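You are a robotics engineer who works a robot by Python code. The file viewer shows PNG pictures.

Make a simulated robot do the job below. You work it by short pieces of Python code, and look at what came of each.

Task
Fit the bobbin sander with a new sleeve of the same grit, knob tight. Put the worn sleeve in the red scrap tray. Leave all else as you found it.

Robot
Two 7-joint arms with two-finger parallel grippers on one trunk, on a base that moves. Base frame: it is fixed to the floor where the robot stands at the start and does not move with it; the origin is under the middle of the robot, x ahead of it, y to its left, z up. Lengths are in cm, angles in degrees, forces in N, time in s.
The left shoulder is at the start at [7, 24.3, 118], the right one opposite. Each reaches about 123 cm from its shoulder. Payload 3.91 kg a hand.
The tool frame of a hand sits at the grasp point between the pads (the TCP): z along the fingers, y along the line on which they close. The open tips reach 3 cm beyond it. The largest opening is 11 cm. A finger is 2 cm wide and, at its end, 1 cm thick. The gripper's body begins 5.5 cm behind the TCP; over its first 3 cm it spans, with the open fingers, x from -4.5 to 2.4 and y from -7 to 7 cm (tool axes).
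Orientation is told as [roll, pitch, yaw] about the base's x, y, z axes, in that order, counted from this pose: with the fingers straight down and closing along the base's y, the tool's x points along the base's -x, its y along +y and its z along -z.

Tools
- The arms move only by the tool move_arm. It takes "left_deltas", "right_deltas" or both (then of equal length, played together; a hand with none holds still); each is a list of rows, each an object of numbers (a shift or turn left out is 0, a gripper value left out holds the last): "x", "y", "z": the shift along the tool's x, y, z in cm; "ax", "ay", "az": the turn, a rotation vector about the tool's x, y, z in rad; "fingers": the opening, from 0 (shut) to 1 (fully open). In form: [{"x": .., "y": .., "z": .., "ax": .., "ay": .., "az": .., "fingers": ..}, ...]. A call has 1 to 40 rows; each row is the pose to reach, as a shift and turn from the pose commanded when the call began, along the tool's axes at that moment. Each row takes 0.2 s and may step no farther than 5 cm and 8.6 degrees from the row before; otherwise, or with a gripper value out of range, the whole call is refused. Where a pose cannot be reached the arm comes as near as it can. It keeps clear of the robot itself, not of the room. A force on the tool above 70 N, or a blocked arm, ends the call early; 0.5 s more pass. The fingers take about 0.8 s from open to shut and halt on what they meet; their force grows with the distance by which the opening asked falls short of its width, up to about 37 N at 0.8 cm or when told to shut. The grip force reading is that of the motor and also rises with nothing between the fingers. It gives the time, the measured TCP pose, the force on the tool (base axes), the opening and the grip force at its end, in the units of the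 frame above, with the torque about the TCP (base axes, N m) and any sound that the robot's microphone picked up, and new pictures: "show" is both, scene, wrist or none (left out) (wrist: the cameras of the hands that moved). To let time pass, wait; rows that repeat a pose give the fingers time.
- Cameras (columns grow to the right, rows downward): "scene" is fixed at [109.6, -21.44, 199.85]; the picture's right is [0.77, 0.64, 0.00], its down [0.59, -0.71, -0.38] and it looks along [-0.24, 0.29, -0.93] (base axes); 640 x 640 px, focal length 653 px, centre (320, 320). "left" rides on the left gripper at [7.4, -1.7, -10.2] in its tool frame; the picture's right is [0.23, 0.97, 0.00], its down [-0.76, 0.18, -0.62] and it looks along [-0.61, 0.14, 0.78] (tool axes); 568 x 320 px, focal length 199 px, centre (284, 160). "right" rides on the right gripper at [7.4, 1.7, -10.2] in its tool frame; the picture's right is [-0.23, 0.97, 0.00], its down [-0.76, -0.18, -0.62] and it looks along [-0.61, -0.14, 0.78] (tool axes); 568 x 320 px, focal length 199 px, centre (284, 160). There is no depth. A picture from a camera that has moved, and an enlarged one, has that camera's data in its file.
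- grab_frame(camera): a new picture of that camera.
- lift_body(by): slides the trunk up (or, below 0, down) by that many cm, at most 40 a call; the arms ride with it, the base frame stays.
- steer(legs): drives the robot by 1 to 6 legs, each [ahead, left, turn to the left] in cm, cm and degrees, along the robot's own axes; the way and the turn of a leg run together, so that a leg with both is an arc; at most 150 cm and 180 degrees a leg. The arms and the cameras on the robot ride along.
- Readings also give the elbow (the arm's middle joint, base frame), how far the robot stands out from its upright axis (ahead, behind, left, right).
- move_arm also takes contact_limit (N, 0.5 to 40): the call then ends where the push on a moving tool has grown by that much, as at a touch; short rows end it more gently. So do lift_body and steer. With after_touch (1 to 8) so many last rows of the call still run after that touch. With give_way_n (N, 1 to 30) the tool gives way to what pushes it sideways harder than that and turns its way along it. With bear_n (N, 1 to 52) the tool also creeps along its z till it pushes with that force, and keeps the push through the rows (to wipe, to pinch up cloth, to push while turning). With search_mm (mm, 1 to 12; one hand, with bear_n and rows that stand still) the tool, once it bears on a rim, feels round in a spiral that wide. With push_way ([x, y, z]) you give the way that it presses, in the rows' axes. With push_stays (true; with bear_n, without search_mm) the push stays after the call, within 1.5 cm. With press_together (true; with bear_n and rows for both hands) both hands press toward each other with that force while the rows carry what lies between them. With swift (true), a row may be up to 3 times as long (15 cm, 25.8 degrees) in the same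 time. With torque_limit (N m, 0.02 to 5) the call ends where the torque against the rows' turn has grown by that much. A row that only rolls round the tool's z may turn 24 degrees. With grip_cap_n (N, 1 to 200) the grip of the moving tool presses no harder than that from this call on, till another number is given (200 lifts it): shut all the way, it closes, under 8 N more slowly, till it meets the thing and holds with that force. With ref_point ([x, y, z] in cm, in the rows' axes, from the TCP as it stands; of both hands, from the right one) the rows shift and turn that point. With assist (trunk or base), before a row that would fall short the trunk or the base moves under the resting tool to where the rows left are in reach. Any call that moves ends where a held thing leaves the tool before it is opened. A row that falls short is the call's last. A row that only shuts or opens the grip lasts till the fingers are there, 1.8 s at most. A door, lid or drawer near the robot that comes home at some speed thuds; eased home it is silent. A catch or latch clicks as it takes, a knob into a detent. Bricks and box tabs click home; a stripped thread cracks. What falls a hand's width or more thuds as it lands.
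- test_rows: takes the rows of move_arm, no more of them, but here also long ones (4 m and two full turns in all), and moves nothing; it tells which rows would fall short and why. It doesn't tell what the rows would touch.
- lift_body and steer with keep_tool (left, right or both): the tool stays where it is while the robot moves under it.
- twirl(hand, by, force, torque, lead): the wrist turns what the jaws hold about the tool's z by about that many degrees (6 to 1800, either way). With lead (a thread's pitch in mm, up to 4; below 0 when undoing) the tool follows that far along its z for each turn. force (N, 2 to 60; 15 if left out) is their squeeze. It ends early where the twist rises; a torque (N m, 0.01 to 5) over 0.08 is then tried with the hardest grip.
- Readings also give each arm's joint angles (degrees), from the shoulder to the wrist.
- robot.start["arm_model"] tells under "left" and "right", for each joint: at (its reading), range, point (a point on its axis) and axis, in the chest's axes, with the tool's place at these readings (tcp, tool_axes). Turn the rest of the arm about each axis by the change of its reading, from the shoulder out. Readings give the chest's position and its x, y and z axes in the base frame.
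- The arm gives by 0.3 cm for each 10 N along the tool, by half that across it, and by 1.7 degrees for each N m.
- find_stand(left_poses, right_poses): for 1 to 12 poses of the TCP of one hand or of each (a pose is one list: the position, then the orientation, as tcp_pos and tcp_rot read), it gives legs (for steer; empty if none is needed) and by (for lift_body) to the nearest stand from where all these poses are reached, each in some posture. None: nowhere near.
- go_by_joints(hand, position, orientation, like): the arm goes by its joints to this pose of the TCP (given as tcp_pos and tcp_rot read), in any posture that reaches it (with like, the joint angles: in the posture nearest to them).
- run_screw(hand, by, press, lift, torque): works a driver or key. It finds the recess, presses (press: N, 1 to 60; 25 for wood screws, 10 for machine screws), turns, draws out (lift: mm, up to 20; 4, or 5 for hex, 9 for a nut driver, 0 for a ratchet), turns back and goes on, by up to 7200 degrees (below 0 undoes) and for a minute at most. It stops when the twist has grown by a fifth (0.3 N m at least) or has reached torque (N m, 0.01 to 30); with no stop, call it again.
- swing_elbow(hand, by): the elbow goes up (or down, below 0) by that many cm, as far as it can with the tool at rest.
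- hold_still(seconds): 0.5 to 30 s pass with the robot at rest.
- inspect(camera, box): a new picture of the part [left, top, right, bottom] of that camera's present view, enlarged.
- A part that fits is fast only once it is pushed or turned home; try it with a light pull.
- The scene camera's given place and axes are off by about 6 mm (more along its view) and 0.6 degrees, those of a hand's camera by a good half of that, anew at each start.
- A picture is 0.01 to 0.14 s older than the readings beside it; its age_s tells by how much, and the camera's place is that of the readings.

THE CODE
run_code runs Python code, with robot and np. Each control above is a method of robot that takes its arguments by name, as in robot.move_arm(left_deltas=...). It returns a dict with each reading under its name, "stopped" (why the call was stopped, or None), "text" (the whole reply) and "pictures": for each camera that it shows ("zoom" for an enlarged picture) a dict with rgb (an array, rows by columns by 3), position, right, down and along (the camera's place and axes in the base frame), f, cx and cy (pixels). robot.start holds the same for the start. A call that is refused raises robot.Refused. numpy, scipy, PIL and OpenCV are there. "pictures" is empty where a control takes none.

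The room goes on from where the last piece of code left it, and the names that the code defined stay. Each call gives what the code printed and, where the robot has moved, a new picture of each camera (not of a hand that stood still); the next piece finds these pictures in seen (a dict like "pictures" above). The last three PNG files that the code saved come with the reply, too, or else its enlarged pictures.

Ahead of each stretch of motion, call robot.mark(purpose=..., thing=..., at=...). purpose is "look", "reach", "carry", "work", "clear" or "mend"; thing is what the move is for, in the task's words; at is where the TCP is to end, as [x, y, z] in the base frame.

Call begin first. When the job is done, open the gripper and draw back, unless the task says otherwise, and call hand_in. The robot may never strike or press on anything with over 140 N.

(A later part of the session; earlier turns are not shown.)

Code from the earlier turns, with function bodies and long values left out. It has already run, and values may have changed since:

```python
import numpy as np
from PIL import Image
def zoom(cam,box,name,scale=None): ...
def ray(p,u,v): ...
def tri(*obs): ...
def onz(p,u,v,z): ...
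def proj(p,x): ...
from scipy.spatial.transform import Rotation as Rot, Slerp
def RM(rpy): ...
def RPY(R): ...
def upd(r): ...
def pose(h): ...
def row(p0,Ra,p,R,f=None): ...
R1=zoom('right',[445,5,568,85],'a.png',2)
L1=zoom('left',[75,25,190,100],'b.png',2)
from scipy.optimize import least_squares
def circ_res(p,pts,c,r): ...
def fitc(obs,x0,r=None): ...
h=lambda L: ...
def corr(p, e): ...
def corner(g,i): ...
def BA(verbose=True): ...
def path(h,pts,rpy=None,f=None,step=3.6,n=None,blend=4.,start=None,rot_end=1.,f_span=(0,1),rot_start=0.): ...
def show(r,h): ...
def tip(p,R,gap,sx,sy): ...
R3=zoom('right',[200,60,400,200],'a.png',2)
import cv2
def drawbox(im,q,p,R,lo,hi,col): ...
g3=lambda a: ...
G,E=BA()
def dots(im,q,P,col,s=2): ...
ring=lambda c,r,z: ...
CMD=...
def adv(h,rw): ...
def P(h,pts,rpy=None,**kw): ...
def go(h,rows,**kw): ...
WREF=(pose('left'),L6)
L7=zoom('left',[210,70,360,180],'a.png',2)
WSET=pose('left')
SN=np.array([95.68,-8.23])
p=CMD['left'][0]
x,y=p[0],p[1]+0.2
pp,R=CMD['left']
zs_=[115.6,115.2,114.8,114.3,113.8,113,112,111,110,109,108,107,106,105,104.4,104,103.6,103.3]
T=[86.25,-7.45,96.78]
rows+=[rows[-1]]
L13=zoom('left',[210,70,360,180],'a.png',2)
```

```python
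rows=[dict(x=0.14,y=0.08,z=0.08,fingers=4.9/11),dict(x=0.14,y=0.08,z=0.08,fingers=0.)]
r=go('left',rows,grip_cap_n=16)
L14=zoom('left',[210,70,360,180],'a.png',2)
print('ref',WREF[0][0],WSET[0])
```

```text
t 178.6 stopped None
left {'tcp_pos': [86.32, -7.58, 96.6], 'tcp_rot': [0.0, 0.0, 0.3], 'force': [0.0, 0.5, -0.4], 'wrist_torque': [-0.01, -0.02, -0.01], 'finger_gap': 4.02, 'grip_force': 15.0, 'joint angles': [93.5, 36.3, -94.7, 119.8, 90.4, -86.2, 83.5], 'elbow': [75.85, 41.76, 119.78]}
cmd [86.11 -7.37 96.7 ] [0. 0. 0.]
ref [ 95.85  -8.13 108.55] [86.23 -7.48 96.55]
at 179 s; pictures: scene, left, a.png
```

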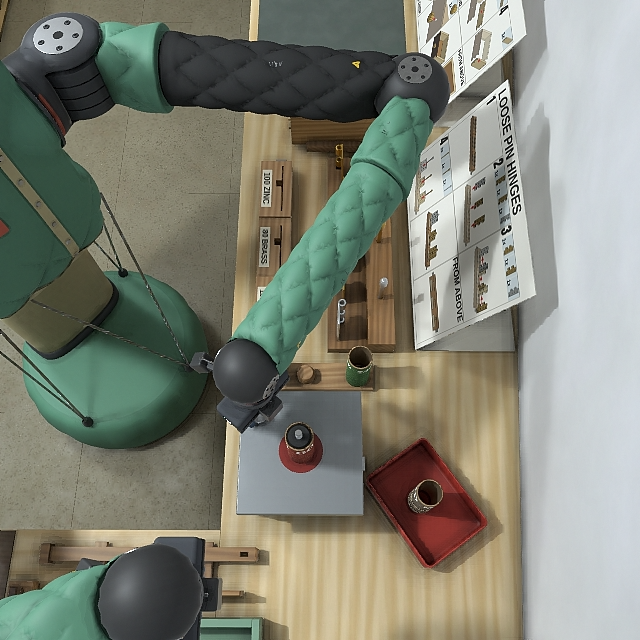

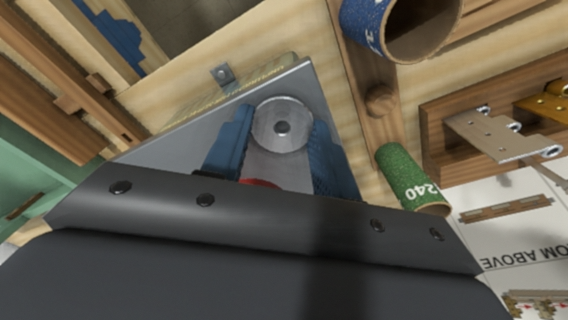

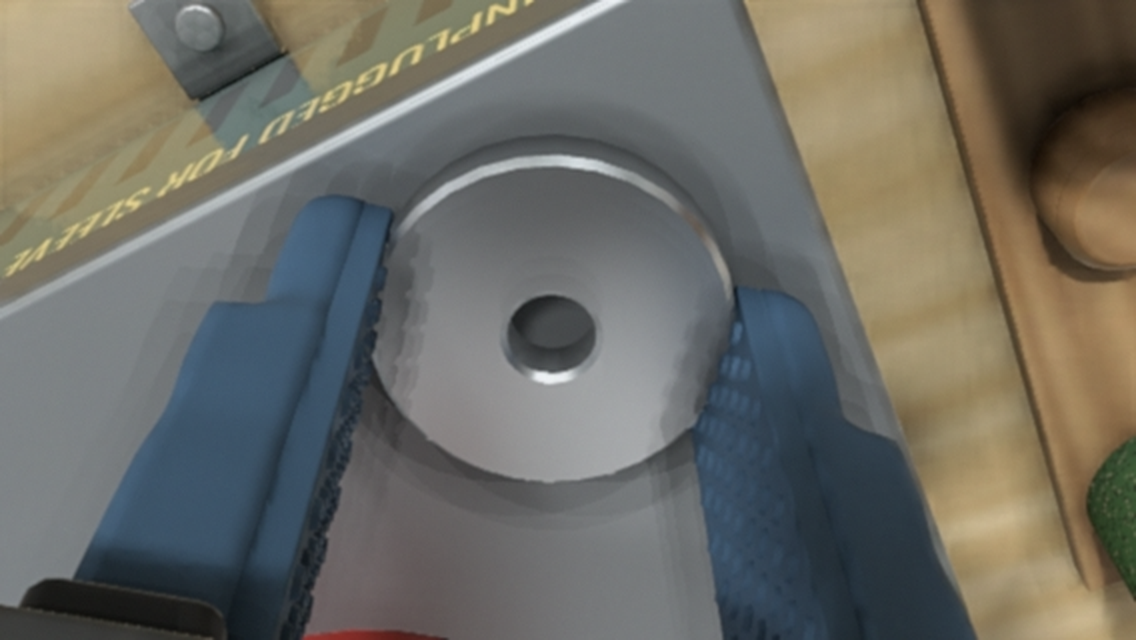

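```python
robot.mark(purpose='carry',thing='washer',at=[95.85,-8.15,107.7])
p=CMD['left'][0]
rows=P('left',[[p[0],p[1],113.5],[95.72,-8.05,113.8],[95.72,-8.05,111.0]],[0,0,0],blend=[3.5,2.2],step=2.6)
rows+=[rows[-1]]
r=go('left',rows)
L15=zoom('left',[210,70,360,180],'a.png',2)
R15=zoom('right',[425,115,495,170],'b.png',2)
```

```text
t 181.7 stopped None
left {'tcp_pos': [95.6, -8.15, 110.94], 'tcp_rot': [0.0, 0.0, 0.2], 'force': [-0.3, -0.2, 0.2], 'wrist_torque': [0.01, -0.01, -0.02], 'finger_gap': 4.02, 'grip_force': 15.1, 'joint angles': [101.3, 32.5, -89.0, 105.3, 100.4, -94.0, 73.4], 'elbow': [76.32, 38.39, 125.83]}
cmd [ 95.72  -8.05 111.  ] [0. 0. 0.]
at 182 s; pictures: scene, left, a.png, b.png
```

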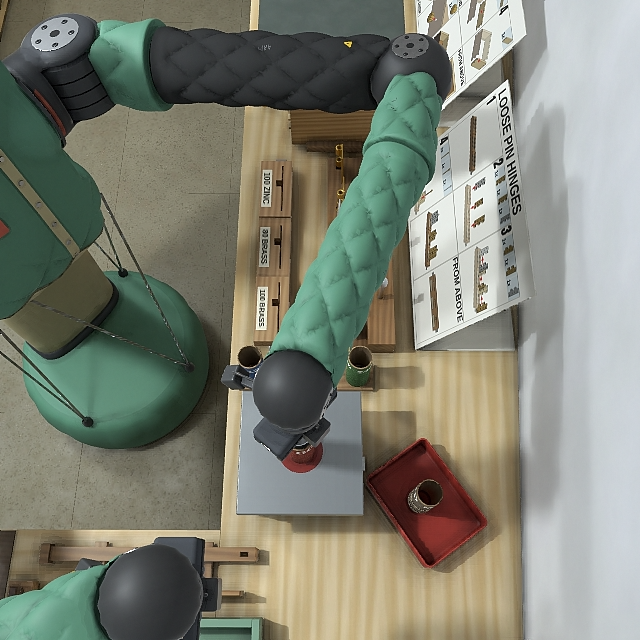

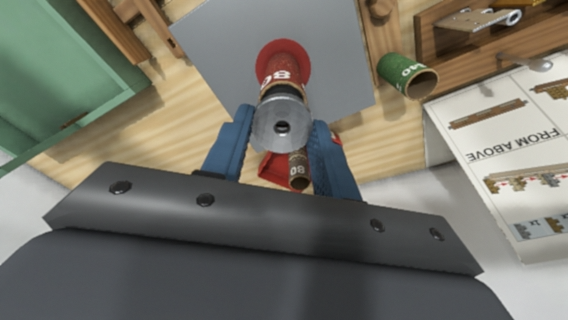

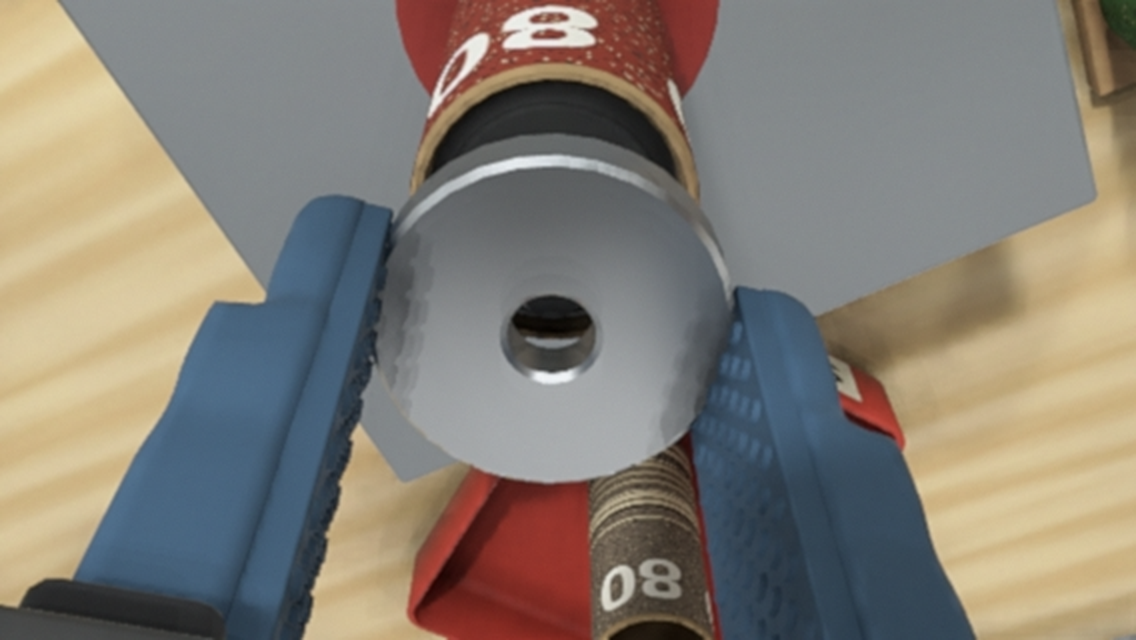

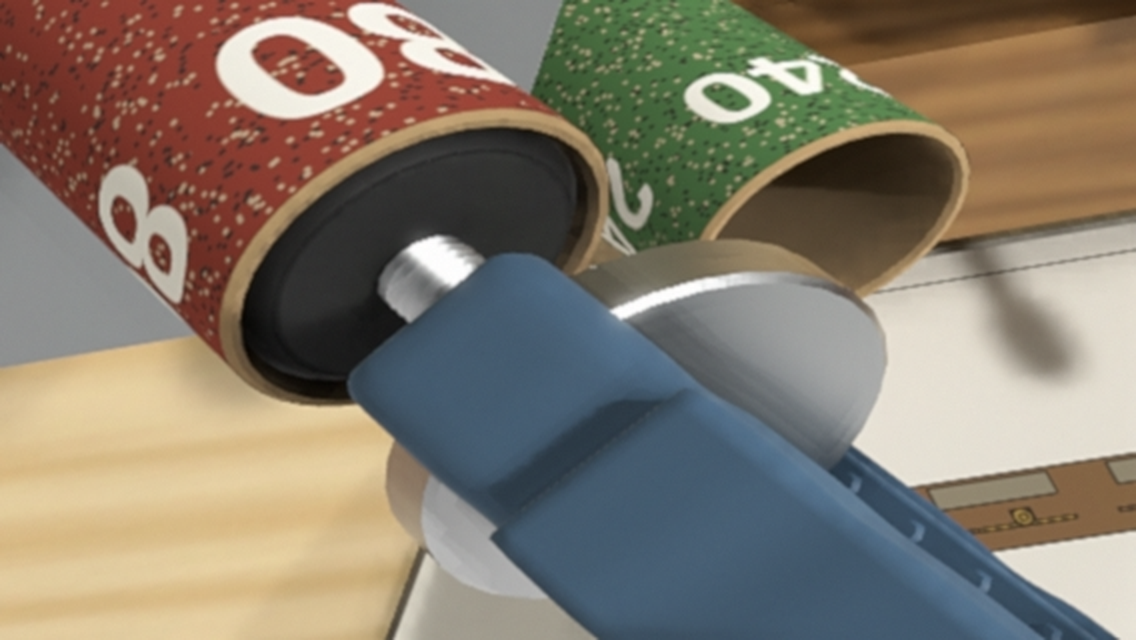

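```python
qa,qb=corr(WREF[1],E['left']),corr(L15,E['left'])
for nm,a,b in [('c1',(1131,230),(1097,199)),('c2',(398,532),(405,484))]:
    print(nm,onz(qa,a[0]/2,a[1]/2,93.45),onz(qb,b[0]/2,b[1]/2,93.45))
pa,pb=WREF[0][0],pose('left')[0]
print('hole ref',onz(qa,552/2,343/2,pa[2]-2.2),'hole now',onz(qb,551/2,338/2,pb[2]-2.25))
print('rim ref',fitc([(qa,h([(545,108),(480,120),(425,160),(610,120),(670,160)]))],[95.8,-8.2,104.6,2.1],2.12))
f=lambda q,pts:least_squares(lambda x:circ_res(q,pts,np.r_[x,104.6],2.12),[95.8,-8.2]).x.round(2)
print(f(qa,h([(545,108),(480,120),(425,160),(610,120),(670,160)])),f(qb,h([(555,62),(490,76),(440,112),(413,175),(620,77),(672,115),(699,180)])))
```

```text
c1 [97.02  5.55 93.45] [97.01  5.5  93.45]
c2 [109.62  -9.54  93.45] [109.65  -9.61  93.45]
hole ref [ 95.91  -8.25 106.35] hole now [ 95.61  -8.38 108.69]
rim ref (array([ 95.9 ,  -8.31, 104.43,   2.1 ]), np.float64(0.01))
[95.85 -8.32] [95.8  -8.32]
at 182 s; pictures: none, as the robot has not moved
```

```python
robot.mark(purpose='work',thing='washer',at=[95.8,-8.1,107.65])
pp,R=CMD['left'];x,y=pp[0]+0.19,pp[1]+0.05
rows=[row(pp,R,[x,y,z],RM([0,0,0])) for z in [110.9,110.6,110.3,110,109.6,109.1,108.6,108.2,107.9,107.6,107.3,107.0]]
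r=go('left',rows,contact_limit=4)
L16=zoom('left',[210,70,360,180],'a.png',2)
R16=zoom('right',[420,105,500,165],'b.png',2)
```

```text
t 183.2 stopped stopped in row 5 (left hand): the force on the tool changed by as much as was asked; the commanded pose now lies on the row's line, as far along as the tool got
left {'tcp_pos': [95.94, -8.19, 109.92], 'tcp_rot': [0.0, 0.2, 0.2], 'force': [-2.4, 0.4, -0.7], 'wrist_torque': [0.0, 0.06, 0.0], 'finger_gap': 4.02, 'grip_force': 14.7, 'joint angles': [100.7, 32.5, -89.2, 105.2, 99.9, -93.7, 73.2], 'elbow': [76.57, 38.51, 125.72]}
time: 183.2
left_tcp_pos: [95.94, -8.19, 109.92]
left_tcp_rot: [0.0, 0.2, 0.2]
left_force: [-2.4, 0.4, -0.7]
left_wrist_torque: [0.0, 0.06, 0.0]
left_finger_gap: 4.02
left_grip_force: 14.7
left_joint angles: [100.7, 32.5, -89.2, 105.2, 99.9, -93.7, 73.2]
left_elbow: [76.57, 38.51, 125.72]
right_tcp_pos: [99.9, -31.83, 117.93]
right_tcp_rot: [0.1, 0.0, 39.9]
right_force: [-0.3, 0.6, -0.7]
right_wrist_torque: [0.0, 0.0, 0.01]
right_finger_gap: 3.95
right_grip_force: 36.4
right_joint angles: [100.3, 44.2, -80.8, 101.0, -80.0, 104.1, -161.2]
right_elbow: [70.36, -71.2, 124.78]
left joints allow a turn about the tool's z of: [240.0, -100.0]
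trunk travel left (down, up): [-61.3, 32.7]
robot x, y, heading: [22.95, -11.82, 0.1]
stands out: [83.2, 27.0, 57.6, 68.3]
chest position: [24.03, -11.95, 116.79]
chest axes: [[0.9999, 0.0011, -0.0104], [-0.0011, 1.0, 0.001], [0.0104, -0.001, 0.9999]]
stopped in row 5 (left hand): the force on the tool changed by as much as was asked; the commanded pose now lies on the row's line, as far along as the tool got
cmd [ 95.94  -8.19 109.92] [0.  0.2 0.2]
at 183 s; pictures: scene, left, a.png, b.png
```

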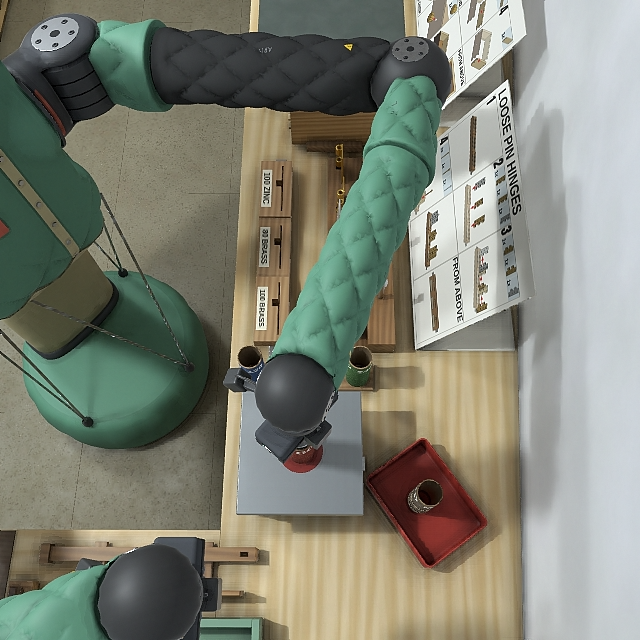

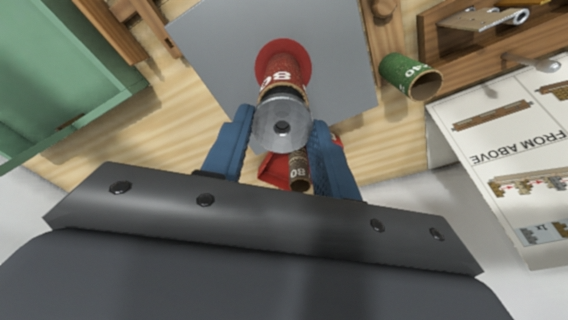

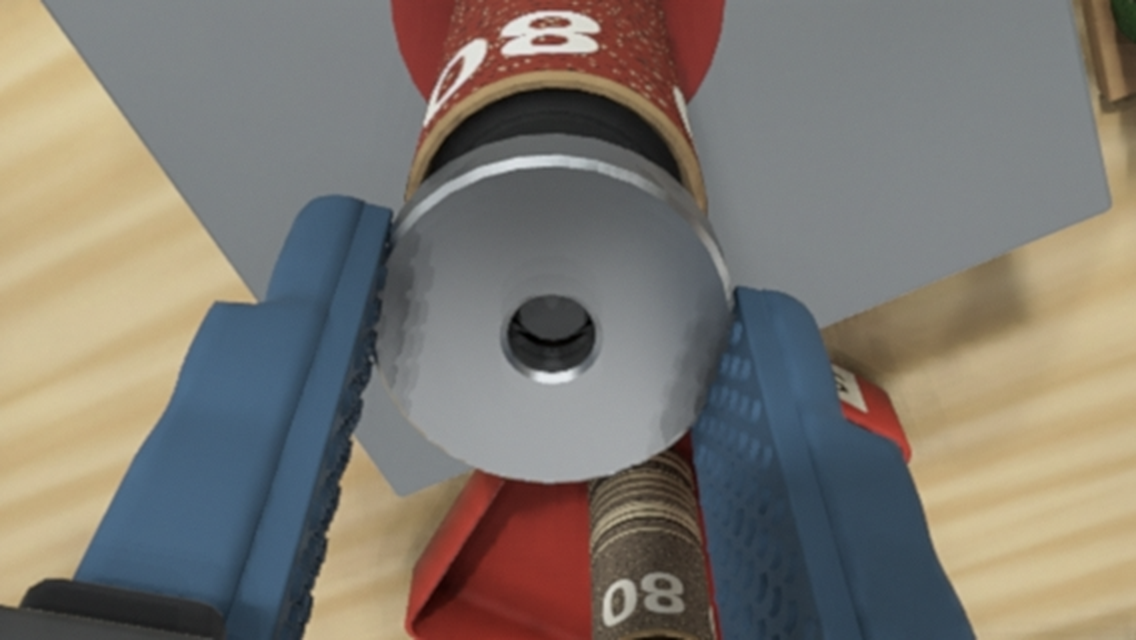

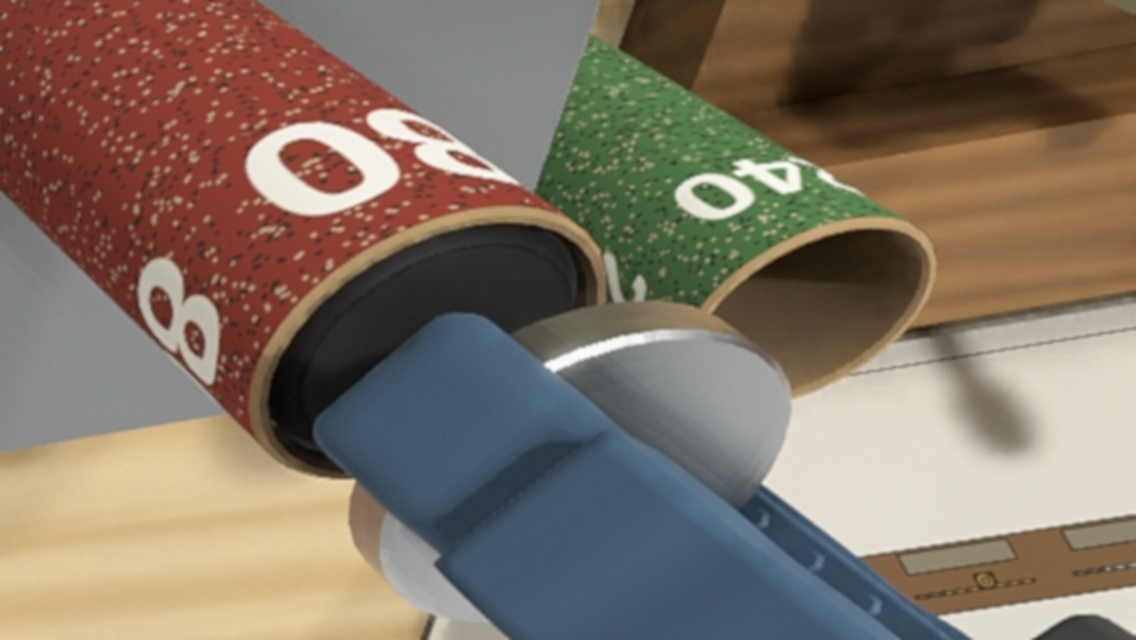

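```python
pp,R=CMD['left'];x,y=pp[0]-0.13,pp[1]+0.01
rows=[row(pp,R,[x,y,z],R) for z in [109.75,109.4,109.0,108.6,108.2,107.9,107.6,107.3,107.0]]
r=go('left',rows,contact_limit=6)
L16=zoom('left',[210,70,360,180],'a.png',2)
R16=zoom('right',[420,105,500,165],'b.png',2)
```

```text
t 185.5 stopped stopped in row 9 (left hand): the force on the tool changed by as much as was asked; the commanded pose now lies on the row's line, as far along as the tool got
left {'tcp_pos': [95.95, -8.24, 107.89], 'tcp_rot': [-0.1, 0.0, 0.2], 'force': [-0.8, -2.2, 2.1], 'wrist_torque': [-0.07, -0.02, 0.01], 'finger_gap': 4.02, 'grip_force': 15.1, 'joint angles': [99.2, 32.8, -89.7, 105.8, 98.3, -92.6, 73.4], 'elbow': [76.71, 38.57, 124.45]}
time: 185.5
left_tcp_pos: [95.95, -8.24, 107.89]
left_tcp_rot: [-0.1, 0.0, 0.2]
left_force: [-0.8, -2.2, 2.1]
left_wrist_torque: [-0.07, -0.02, 0.01]
left_finger_gap: 4.02
left_grip_force: 15.1
left_joint angles: [99.2, 32.8, -89.7, 105.8, 98.3, -92.6, 73.4]
left_elbow: [76.71, 38.57, 124.45]
right_tcp_pos: [99.91, -31.84, 117.91]
right_tcp_rot: [0.1, 0.0, 39.9]
right_force: [-0.8, 0.9, -0.9]
right_wrist_torque: [-0.02, 0.0, -0.02]
right_finger_gap: 3.95
right_grip_force: 36.6
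right_joint angles: [100.3, 44.2, -80.8, 101.0, -80.0, 104.1, -161.2]
right_elbow: [70.36, -71.2, 124.78]
left joints allow a turn about the tool's z of: [240.0, -100.0]
trunk travel left (down, up): [-61.3, 32.7]
robot x, y, heading: [22.96, -11.82, 0.1]
stands out: [83.2, 27.0, 57.8, 68.3]
chest position: [24.04, -11.97, 116.79]
chest axes: [[0.9999, 0.0011, -0.0104], [-0.0011, 1.0, 0.0013], [0.0104, -0.0012, 0.9999]]
stopped in row 9 (left hand): the force on the tool changed by as much as was asked; the commanded pose now lies on the row's line, as far along as the tool got
cmd [ 95.95  -8.24 107.89] [-0.1  0.   0.2]
at 186 s; pictures: scene, left, a.png, b.png
```

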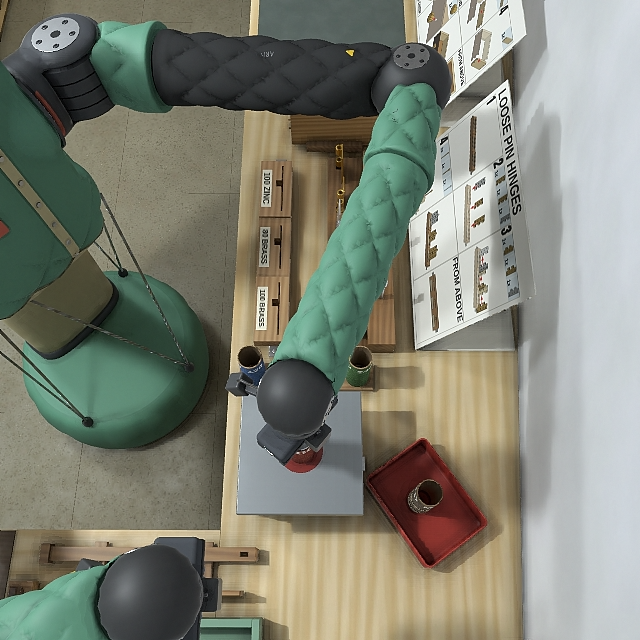

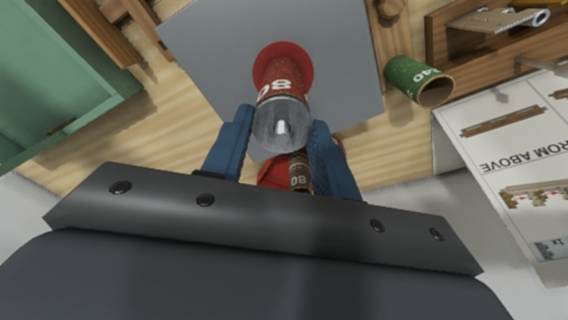

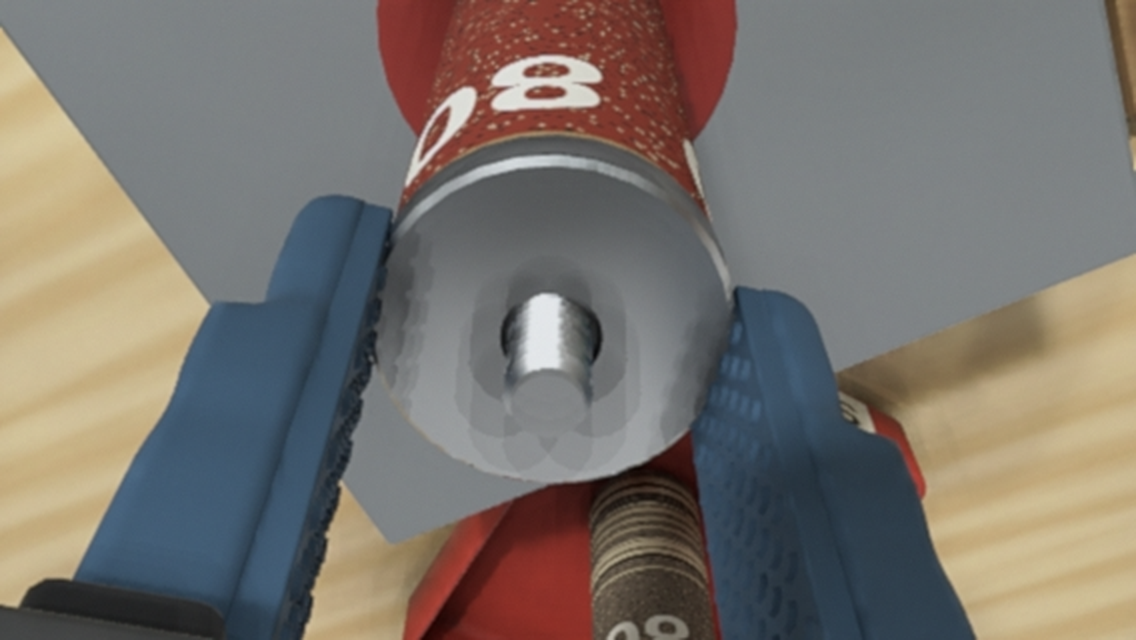

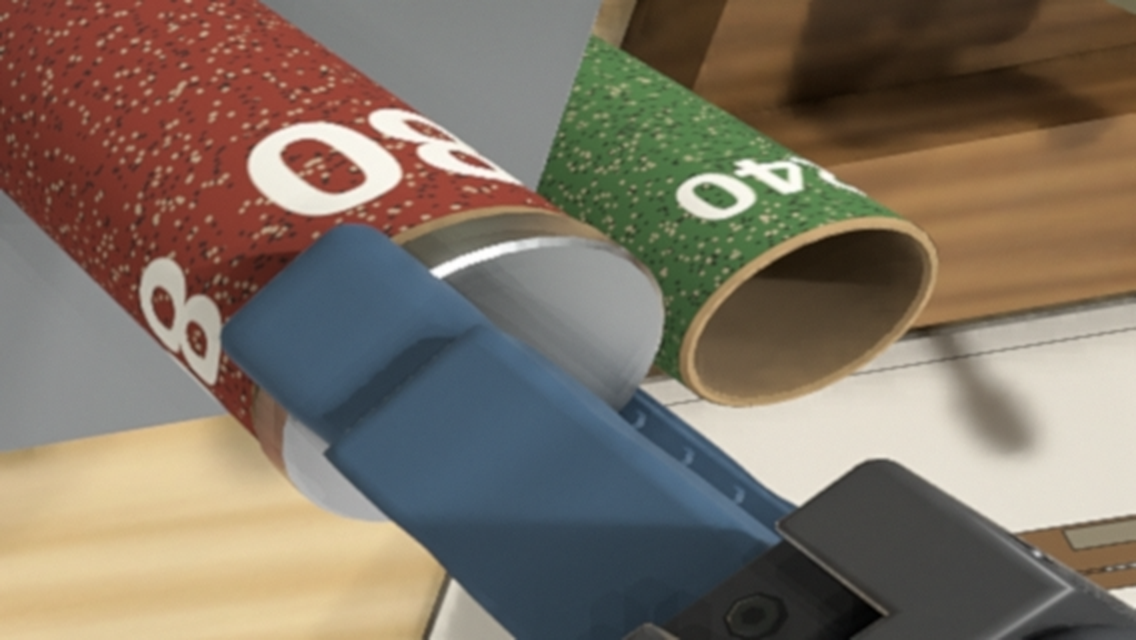

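```python
robot.mark(purpose='clear',thing='washer',at=[91,17,122])
r=go('left',[dict(fingers=5.4/11)])
CMD['right']=(np.array([100.0,-31.87,118.0]),RM([0.05,0,39.9]))
p=CMD['left'][0]
LP=[91,17,122]
rl=P('left',[[p[0],p[1],116],LP],[0,0,0],f=1.0,n=13,blend=3.5,f_span=(.3,1))
KT=[95.66,-8.28,112.2]
rr=P('right',[[KT[0],KT[1],117],KT],[-0.3,0.1,40],n=12,blend=3.5)
rr=[dict()]*5+rr+[rr[-1]]; rr=[dict(a,x=a.get('x',0.)) for a in rr]; rl=rl+[rl[-1]]*(len(rr)-len(rl))
(pl,Rl),(pr,Rr)=CMD['left'],CMD['right']
print([round(float(np.linalg.norm((pl+Rl@g3(a)-pr-Rr@g3(b))[:2])),1) for a,b in zip(rl,rr)])
t=robot.test_rows(left_deltas=rl,right_deltas=rr)['text'];print(t)
if 'every row' in t:
    robot.mark(purpose='carry',thing='knob',at=KT)
    r=upd(robot.move_arm(left_deltas=rl,right_deltas=rr));show(r,['left','right']);adv('left',rl[-1]);adv('right',rr[-1])
    L17=zoom('left',[10,10,190,130],'a.png',2)
    R17=zoom('right',[200,60,400,200],'b.png',2)
```

```text
t 186.2 stopped None
left {'tcp_pos': [96.03, -8.1, 107.71], 'tcp_rot': [0.0, 0.0, 0.2], 'force': [-0.6, 0.9, -0.3], 'mean force': [0.26, -0.26, -0.09], 'wrist_torque': [0.03, 0.03, -0.05], 'finger_gap': 5.46, 'grip_force': 0.0, 'joint angles': [99.2, 32.8, -89.7, 105.8, 98.3, -92.7, 73.4], 'elbow': [76.71, 38.57, 124.45]}
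cmd [ 95.95  -8.24 107.89] [-0.1  0.   0.2]
[24.0, 24.0, 24.2, 26.0, 28.9, 31.0, 32.1, 32.3, 32.5, 32.7, 33.0, 32.2, 30.4, 27.7, 25.9, 25.7, 25.7, 25.7]
every row is in reach
t 191.0 stopped None
left {'tcp_pos': [90.8, 17.1, 121.96], 'tcp_rot': [0.0, 0.2, 0.1], 'force': [0.3, -0.7, -0.4], 'wrist_torque': [0.01, -0.01, -0.01], 'finger_gap': 11.01, 'grip_force': 0.1, 'joint angles': [107.7, 56.3, -83.8, 111.4, 106.9, -105.4, 57.9], 'elbow': [61.12, 55.55, 126.99]}
right {'tcp_pos': [95.66, -8.52, 112.42], 'tcp_rot': [-0.7, 0.0, 39.9], 'force': [-0.4, -0.3, -0.7], 'wrist_torque': [0.02, 0.01, 0.04], 'finger_gap': 3.95, 'grip_force': 36.8, 'joint angles': [98.0, 25.4, -83.3, 101.5, -81.7, 98.5, -142.8], 'elbow': [79.41, -55.81, 124.14]}
at 191 s; pictures: scene, right, left, a.png, b.png
```

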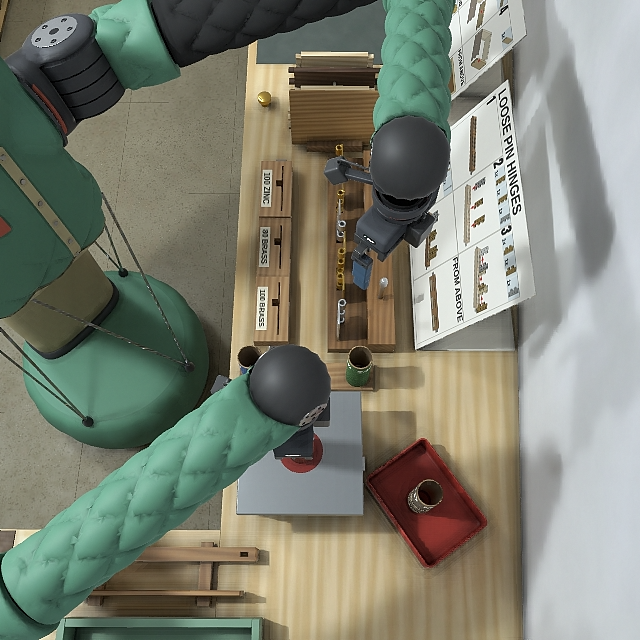

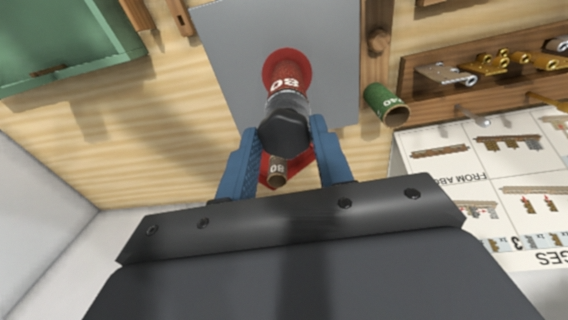

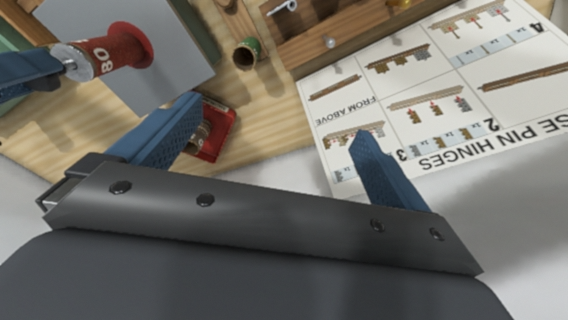

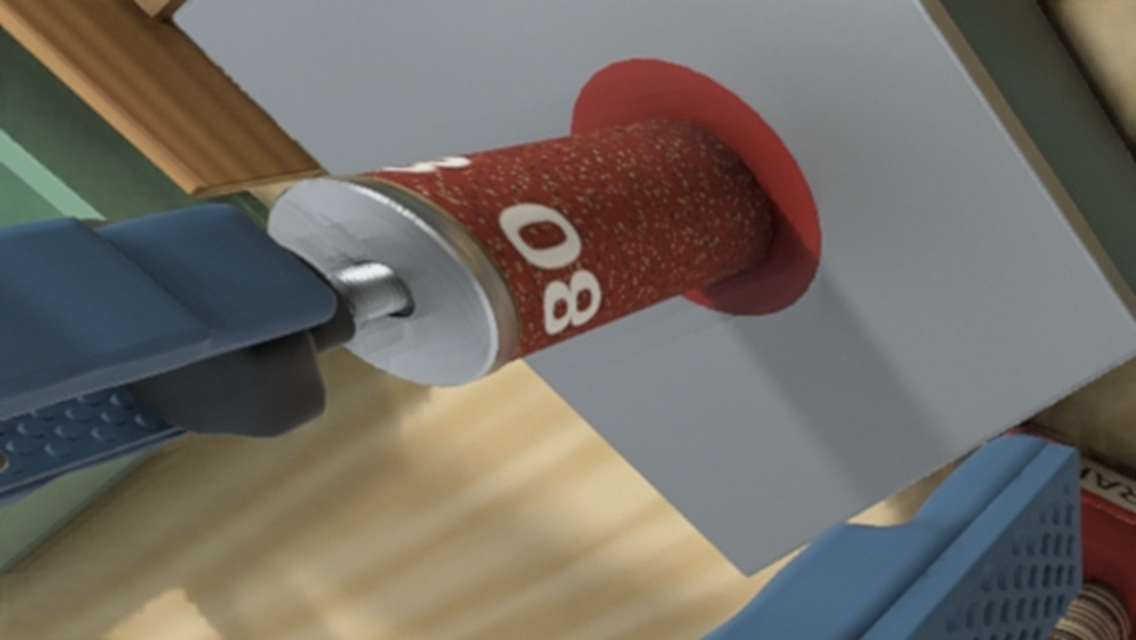

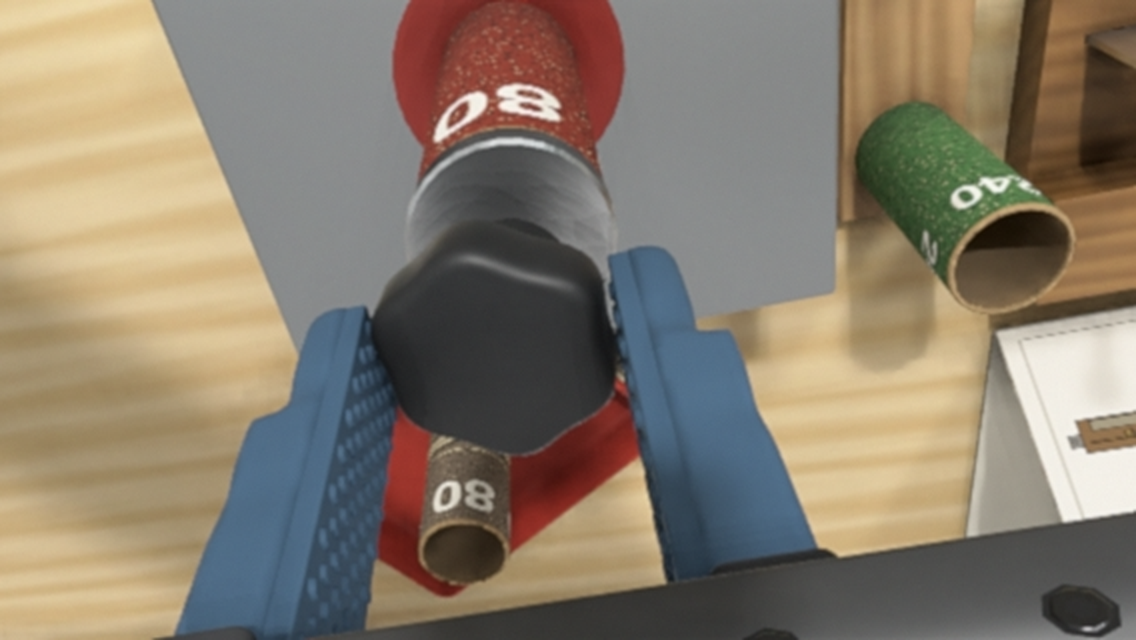

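```python
R18=zoom('right',[245,95,325,170],'a.png',2)
L18=zoom('left',[20,40,100,100],'b.png',2)
zd=zoom('scene',[260,400,340,480],'c.png')
print({k:v for k,v in R18.items() if k!='rgb'},{k:v for k,v in L18.items() if k!='rgb'})
```

```text
{'position': array([ 88.81, -11.76, 122.52]), 'right': array([-0.4503,  0.8928, -0.0096]), 'down': array([0.6949, 0.3572, 0.624 ]), 'along': array([ 0.5606,  0.2744, -0.7814]), 'f': 850.6, 'cx': 279.7, 'cy': 277.3, 'age_s': 0.036} {'position': array([ 83.37,  15.54, 132.09]), 'right': array([-2.270e-01,  9.739e-01,  9.000e-04]), 'down': array([0.7629, 0.1773, 0.6217]), 'along': array([ 0.6054,  0.1418, -0.7832]), 'f': 1063.3, 'cx': 1478.7, 'cy': 640.0, 'age_s': 0.046}
at 191 s; pictures: a.png, b.png, c.png
```

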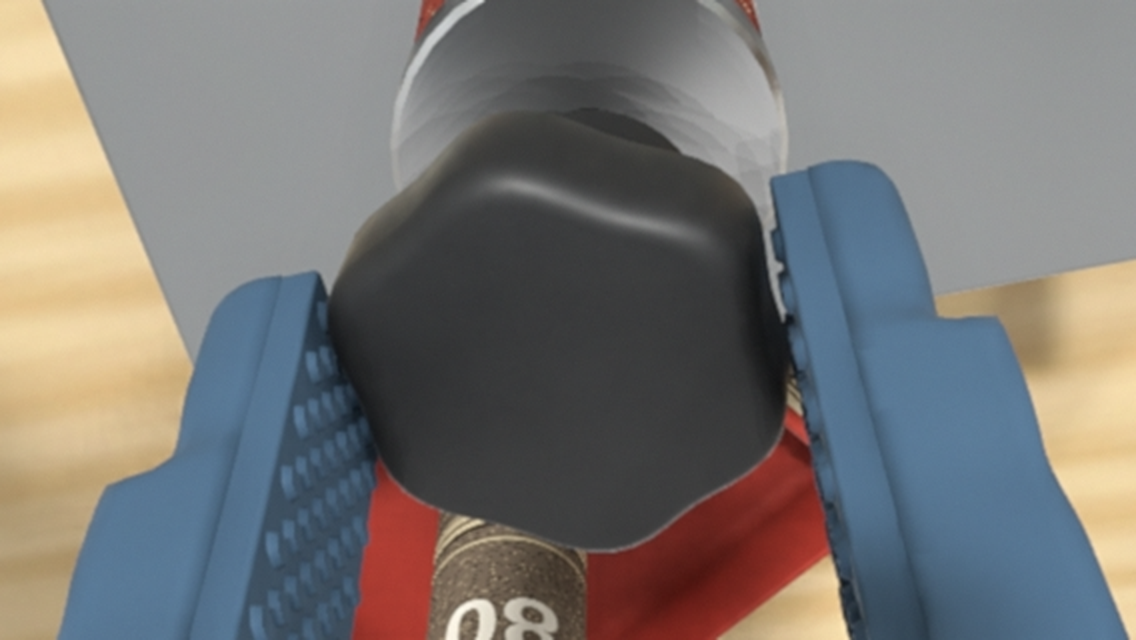

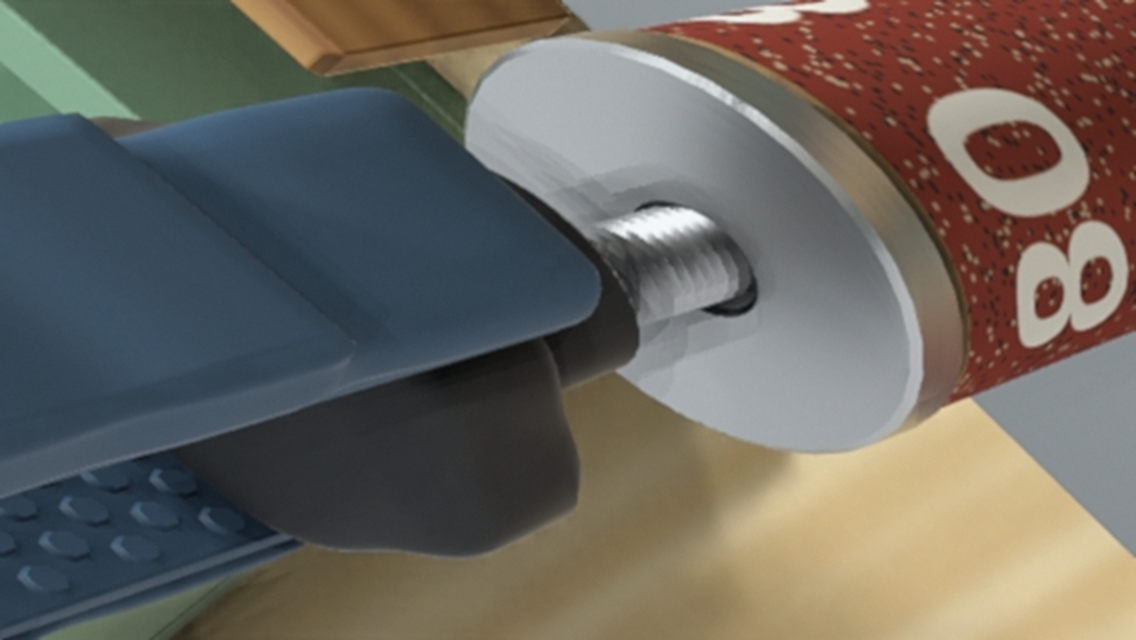

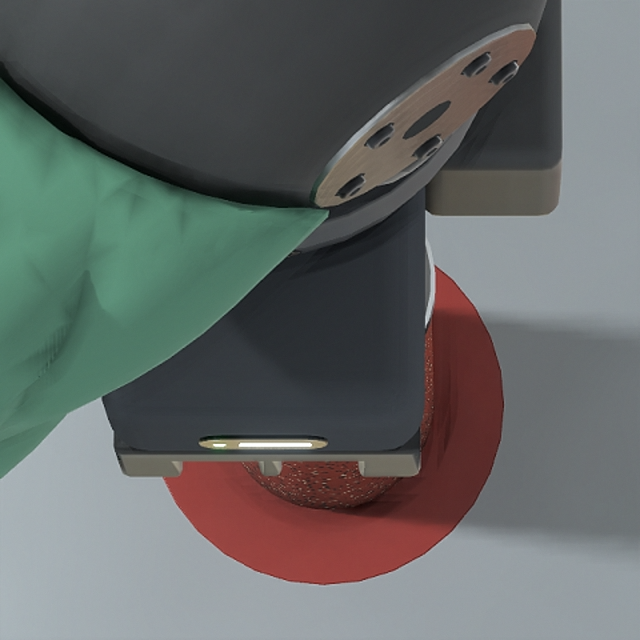

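```python
from scipy.spatial import cKDTree
th=np.radians(np.arange(0,360,2.))
def knob_parts(sh,pos,tilt,ph):
    r0,a,t,rn,Ln,e=sh;Rk=Rot.from_rotvec(np.radians([tilt[0],tilt[1],0])).as_matrix()
    rr=r0+a*np.cos(6*(th-np.radians(ph)));rings=[]
    for b in np.radians([0,30,60,90]): rings.append((rr-e+e*np.sin(b),-e+e*np.cos(b)))
    for z in np.linspace(-e,-t+e,6)[1:-1]: rings.append((rr,z))
    for b in np.radians([90,60,30,0]): rings.append((rr-e+e*np.sin(b),-t+e-e*np.cos(b)))
    mk=lambda L:[pos+(Rk@np.stack([r*np.cos(th),r*np.sin(th),np.full_like(th,z)])).T for r,z in L]
    return mk(rings),mk([(np.full_like(th,rn),z) for z in np.linspace(-t,-Ln,14)])
def projN(q,X):
    d=X-q['position'];w=d@q['along'];return np.stack([q['cx']+q['f']*(d@q['right'])/w,q['cy']+q['f']*(d@q['down'])/w],1)
def sil(q,rings,pts,hull=False):
    polys=[projN(q,X).astype(np.float32) for X in rings]
    if hull: polys=[cv2.convexHull(np.concatenate(polys))[:,0]]
    sc=np.linalg.norm(rings[0][0]-q['position'])/q['f']
    return [max(cv2.pointPolygonTest(p,(float(u),float(v)),True) for p in polys)*sc for u,v in pts]
old=[(corr(R1,E['right']),h([(1030,310),(1085,316),(1110,345),(1125,390),(1110,420),(1050,480),(1020,515),(940,548),(880,563),(830,552),(800,510),(793,480),(820,430),(860,385),(885,360),(960,330)]),h([(765,460),(765,420),(800,375),(860,354)])),
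     (corr(L1,E['left']),h([(265,315),(215,345),(208,410),(240,470),(300,522),(345,552),(435,558),(485,535),(492,490),(497,440),(455,385),(400,335),(365,320)]),h([(430,345),(490,385),(509,420),(503,450)]))]
def fo(x):
    o=[]
    for i,(q,hp,npn) in enumerate(old):
        pos=np.array([x[6+2*i],x[7+2*i],108.51]);H,N=knob_parts(x[:6],pos,[0,0],x[10]);o+=sil(q,H,hp)+sil(q,N,npn,True)
    return np.r_[o,(x[4]-3.12)*.5,(x[5]-.25)*.1]
s=least_squares(fo,[2.03,.09,1.3,1.,3.12,.25,95.77,-8.35,95.77,-8.35,40],diff_step=1e-3,x_scale=[1]*10+[30]);SH=s.x[:6];print(s.x.round(2),np.abs(s.fun).max())
qR,qL=corr(R18,E['right']),corr(L18,E['left'])
wR18=h([(480,3),(430,45),(400,95),(390,145),(397,188),(735,20),(772,70),(789,130)]);wL18=h([(600,40),(520,48),(475,85),(465,135),(700,80),(800,150),(880,240),(920,340),(905,420),(830,452),(740,433),(660,398)])
cw=lambda q,pts:least_squares(lambda x:circ_res(q,pts,np.r_[x,105.4],2.15),[95.8,-8.2]).x
print('washer seen',cw(qR,wR18).round(2),cw(qL,wL18).round(2))
new=[(qR,h([(520,111),(470,130),(400,192),(355,235),(331,305),(345,365),(385,462),(420,500),(500,524),(600,551),(650,537),(700,502),(770,455),(787,400),(765,260),(745,195),(700,162),(620,138),(560,116)]),h([(570,112),(600,108),(650,126),(680,153)])),
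     (qL,h([(290,538),(330,548),(400,550),(465,557),(520,535),(575,505),(579,460),(563,400),(550,350),(110,118),(150,121)]),h([(500,175),(560,215),(610,270),(635,315),(637,355),(600,373),(565,388)]))]
def fn(x):
    o=[]
    for i,(q,hp,npn) in enumerate(new):
        H,N=knob_parts(SH,np.array([95.6,-8.4,110.8])+x[:3]+(x[6:9] if i else 0),x[3:5],x[5]);o+=sil(q,H,hp)+sil(q,N,npn,True)
    return np.r_[o,x[6:9]*0.15]
from scipy.optimize import approx_fprime
s=least_squares(fn,[0,0,0,0,0,40,0,0,0],jac=lambda x:approx_fprime(x,fn,np.array([.01]*3+[.2]*3+[.01]*3)))
print(s.x.round(2),np.abs(s.fun).max(),(np.sqrt(np.diag(np.linalg.inv(s.jac.T@s.jac)))*.02).round(2))
KP=np.array([95.6,-8.4,110.8])+s.x[:3];Rk=Rot.from_rotvec(np.radians([*s.x[3:5],0])).as_matrix();print('top',KP.round(2),'mouth',(KP+Rk@[0,0,-SH[4]]).round(2))
for i,(z,fn_) in enumerate([(R18,'a.png'),(L18,'b.png')]):
    im=np.array(Image.fromarray(z['rgb']).resize((1136,640),Image.LANCZOS));H,N=knob_parts(SH,KP+(s.x[6:9] if i else 0),s.x[3:5],s.x[5])
    for X,c in((H[0],(255,0,0)),(H[3],(255,128,0)),(H[-4],(255,255,0)),(N[-1],(0,255,0))): cv2.polylines(im,[(projN(new[i][0],X)*2).astype(np.int32)],True,c,1)
    Image.fromarray(im).save(fn_)
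```

```text
[ 2.    0.1   1.32  1.01  3.18  0.28 95.79 -8.31 95.9  -8.36 38.8 ] 0.12177670434506789
washer seen [95.94 -8.21] [95.8  -8.15]
[ 3.700e-01 -1.600e-01 -5.900e-01  3.770e+00  4.880e+00  4.179e+01
 -1.000e-02 -2.400e-01 -1.100e-01] 0.0928837632121569 [0.01 0.01 0.03 0.21 0.2  0.46 0.03 0.04 0.05]
top [ 95.97  -8.56 110.21] mouth [ 95.7   -8.35 107.05]
at 191 s; pictures: a.png, b.png
```

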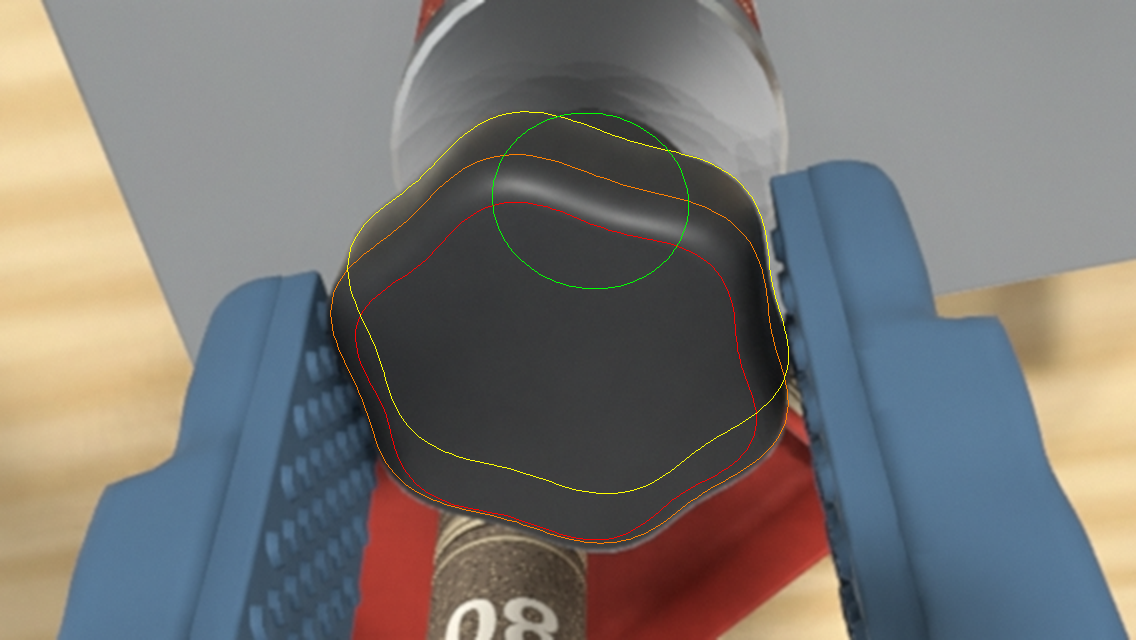

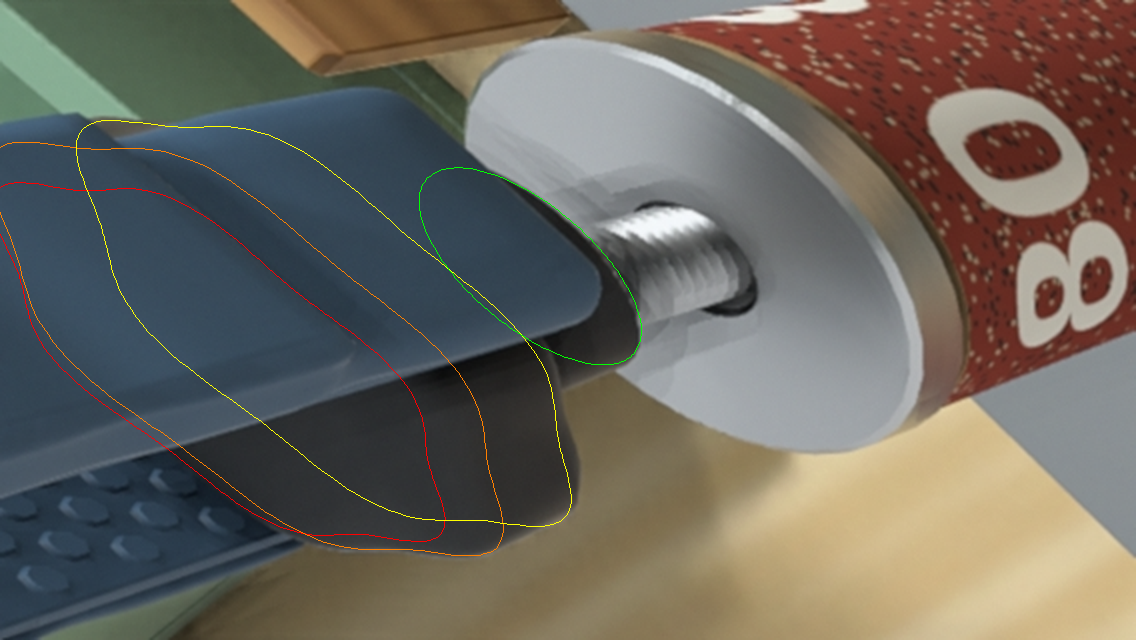

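```python
def up(z,box,s):
    a=z['rgb'][box[1]:box[3],box[0]:box[2]];return cv2.resize(a,None,fx=s,fy=s,interpolation=cv2.INTER_CUBIC)
R19=zoom('right',[200,60,400,200],'c.png',2)
box=(165,90,335,260)
a=up(R3,box,4);b=up(R19,box,4)
g=lambda a:(255*(a/255.)**0.6).astype('uint8')
Image.fromarray(np.hstack([g(a),g(b)])).save('a.png')
print(R3['position'],R3['f'],R3['cx'],R3['cy'])
```

```text
[ 88.86 -11.35 120.74] 455.7 247.4 228.6
at 191 s; pictures: c.png, a.png
```

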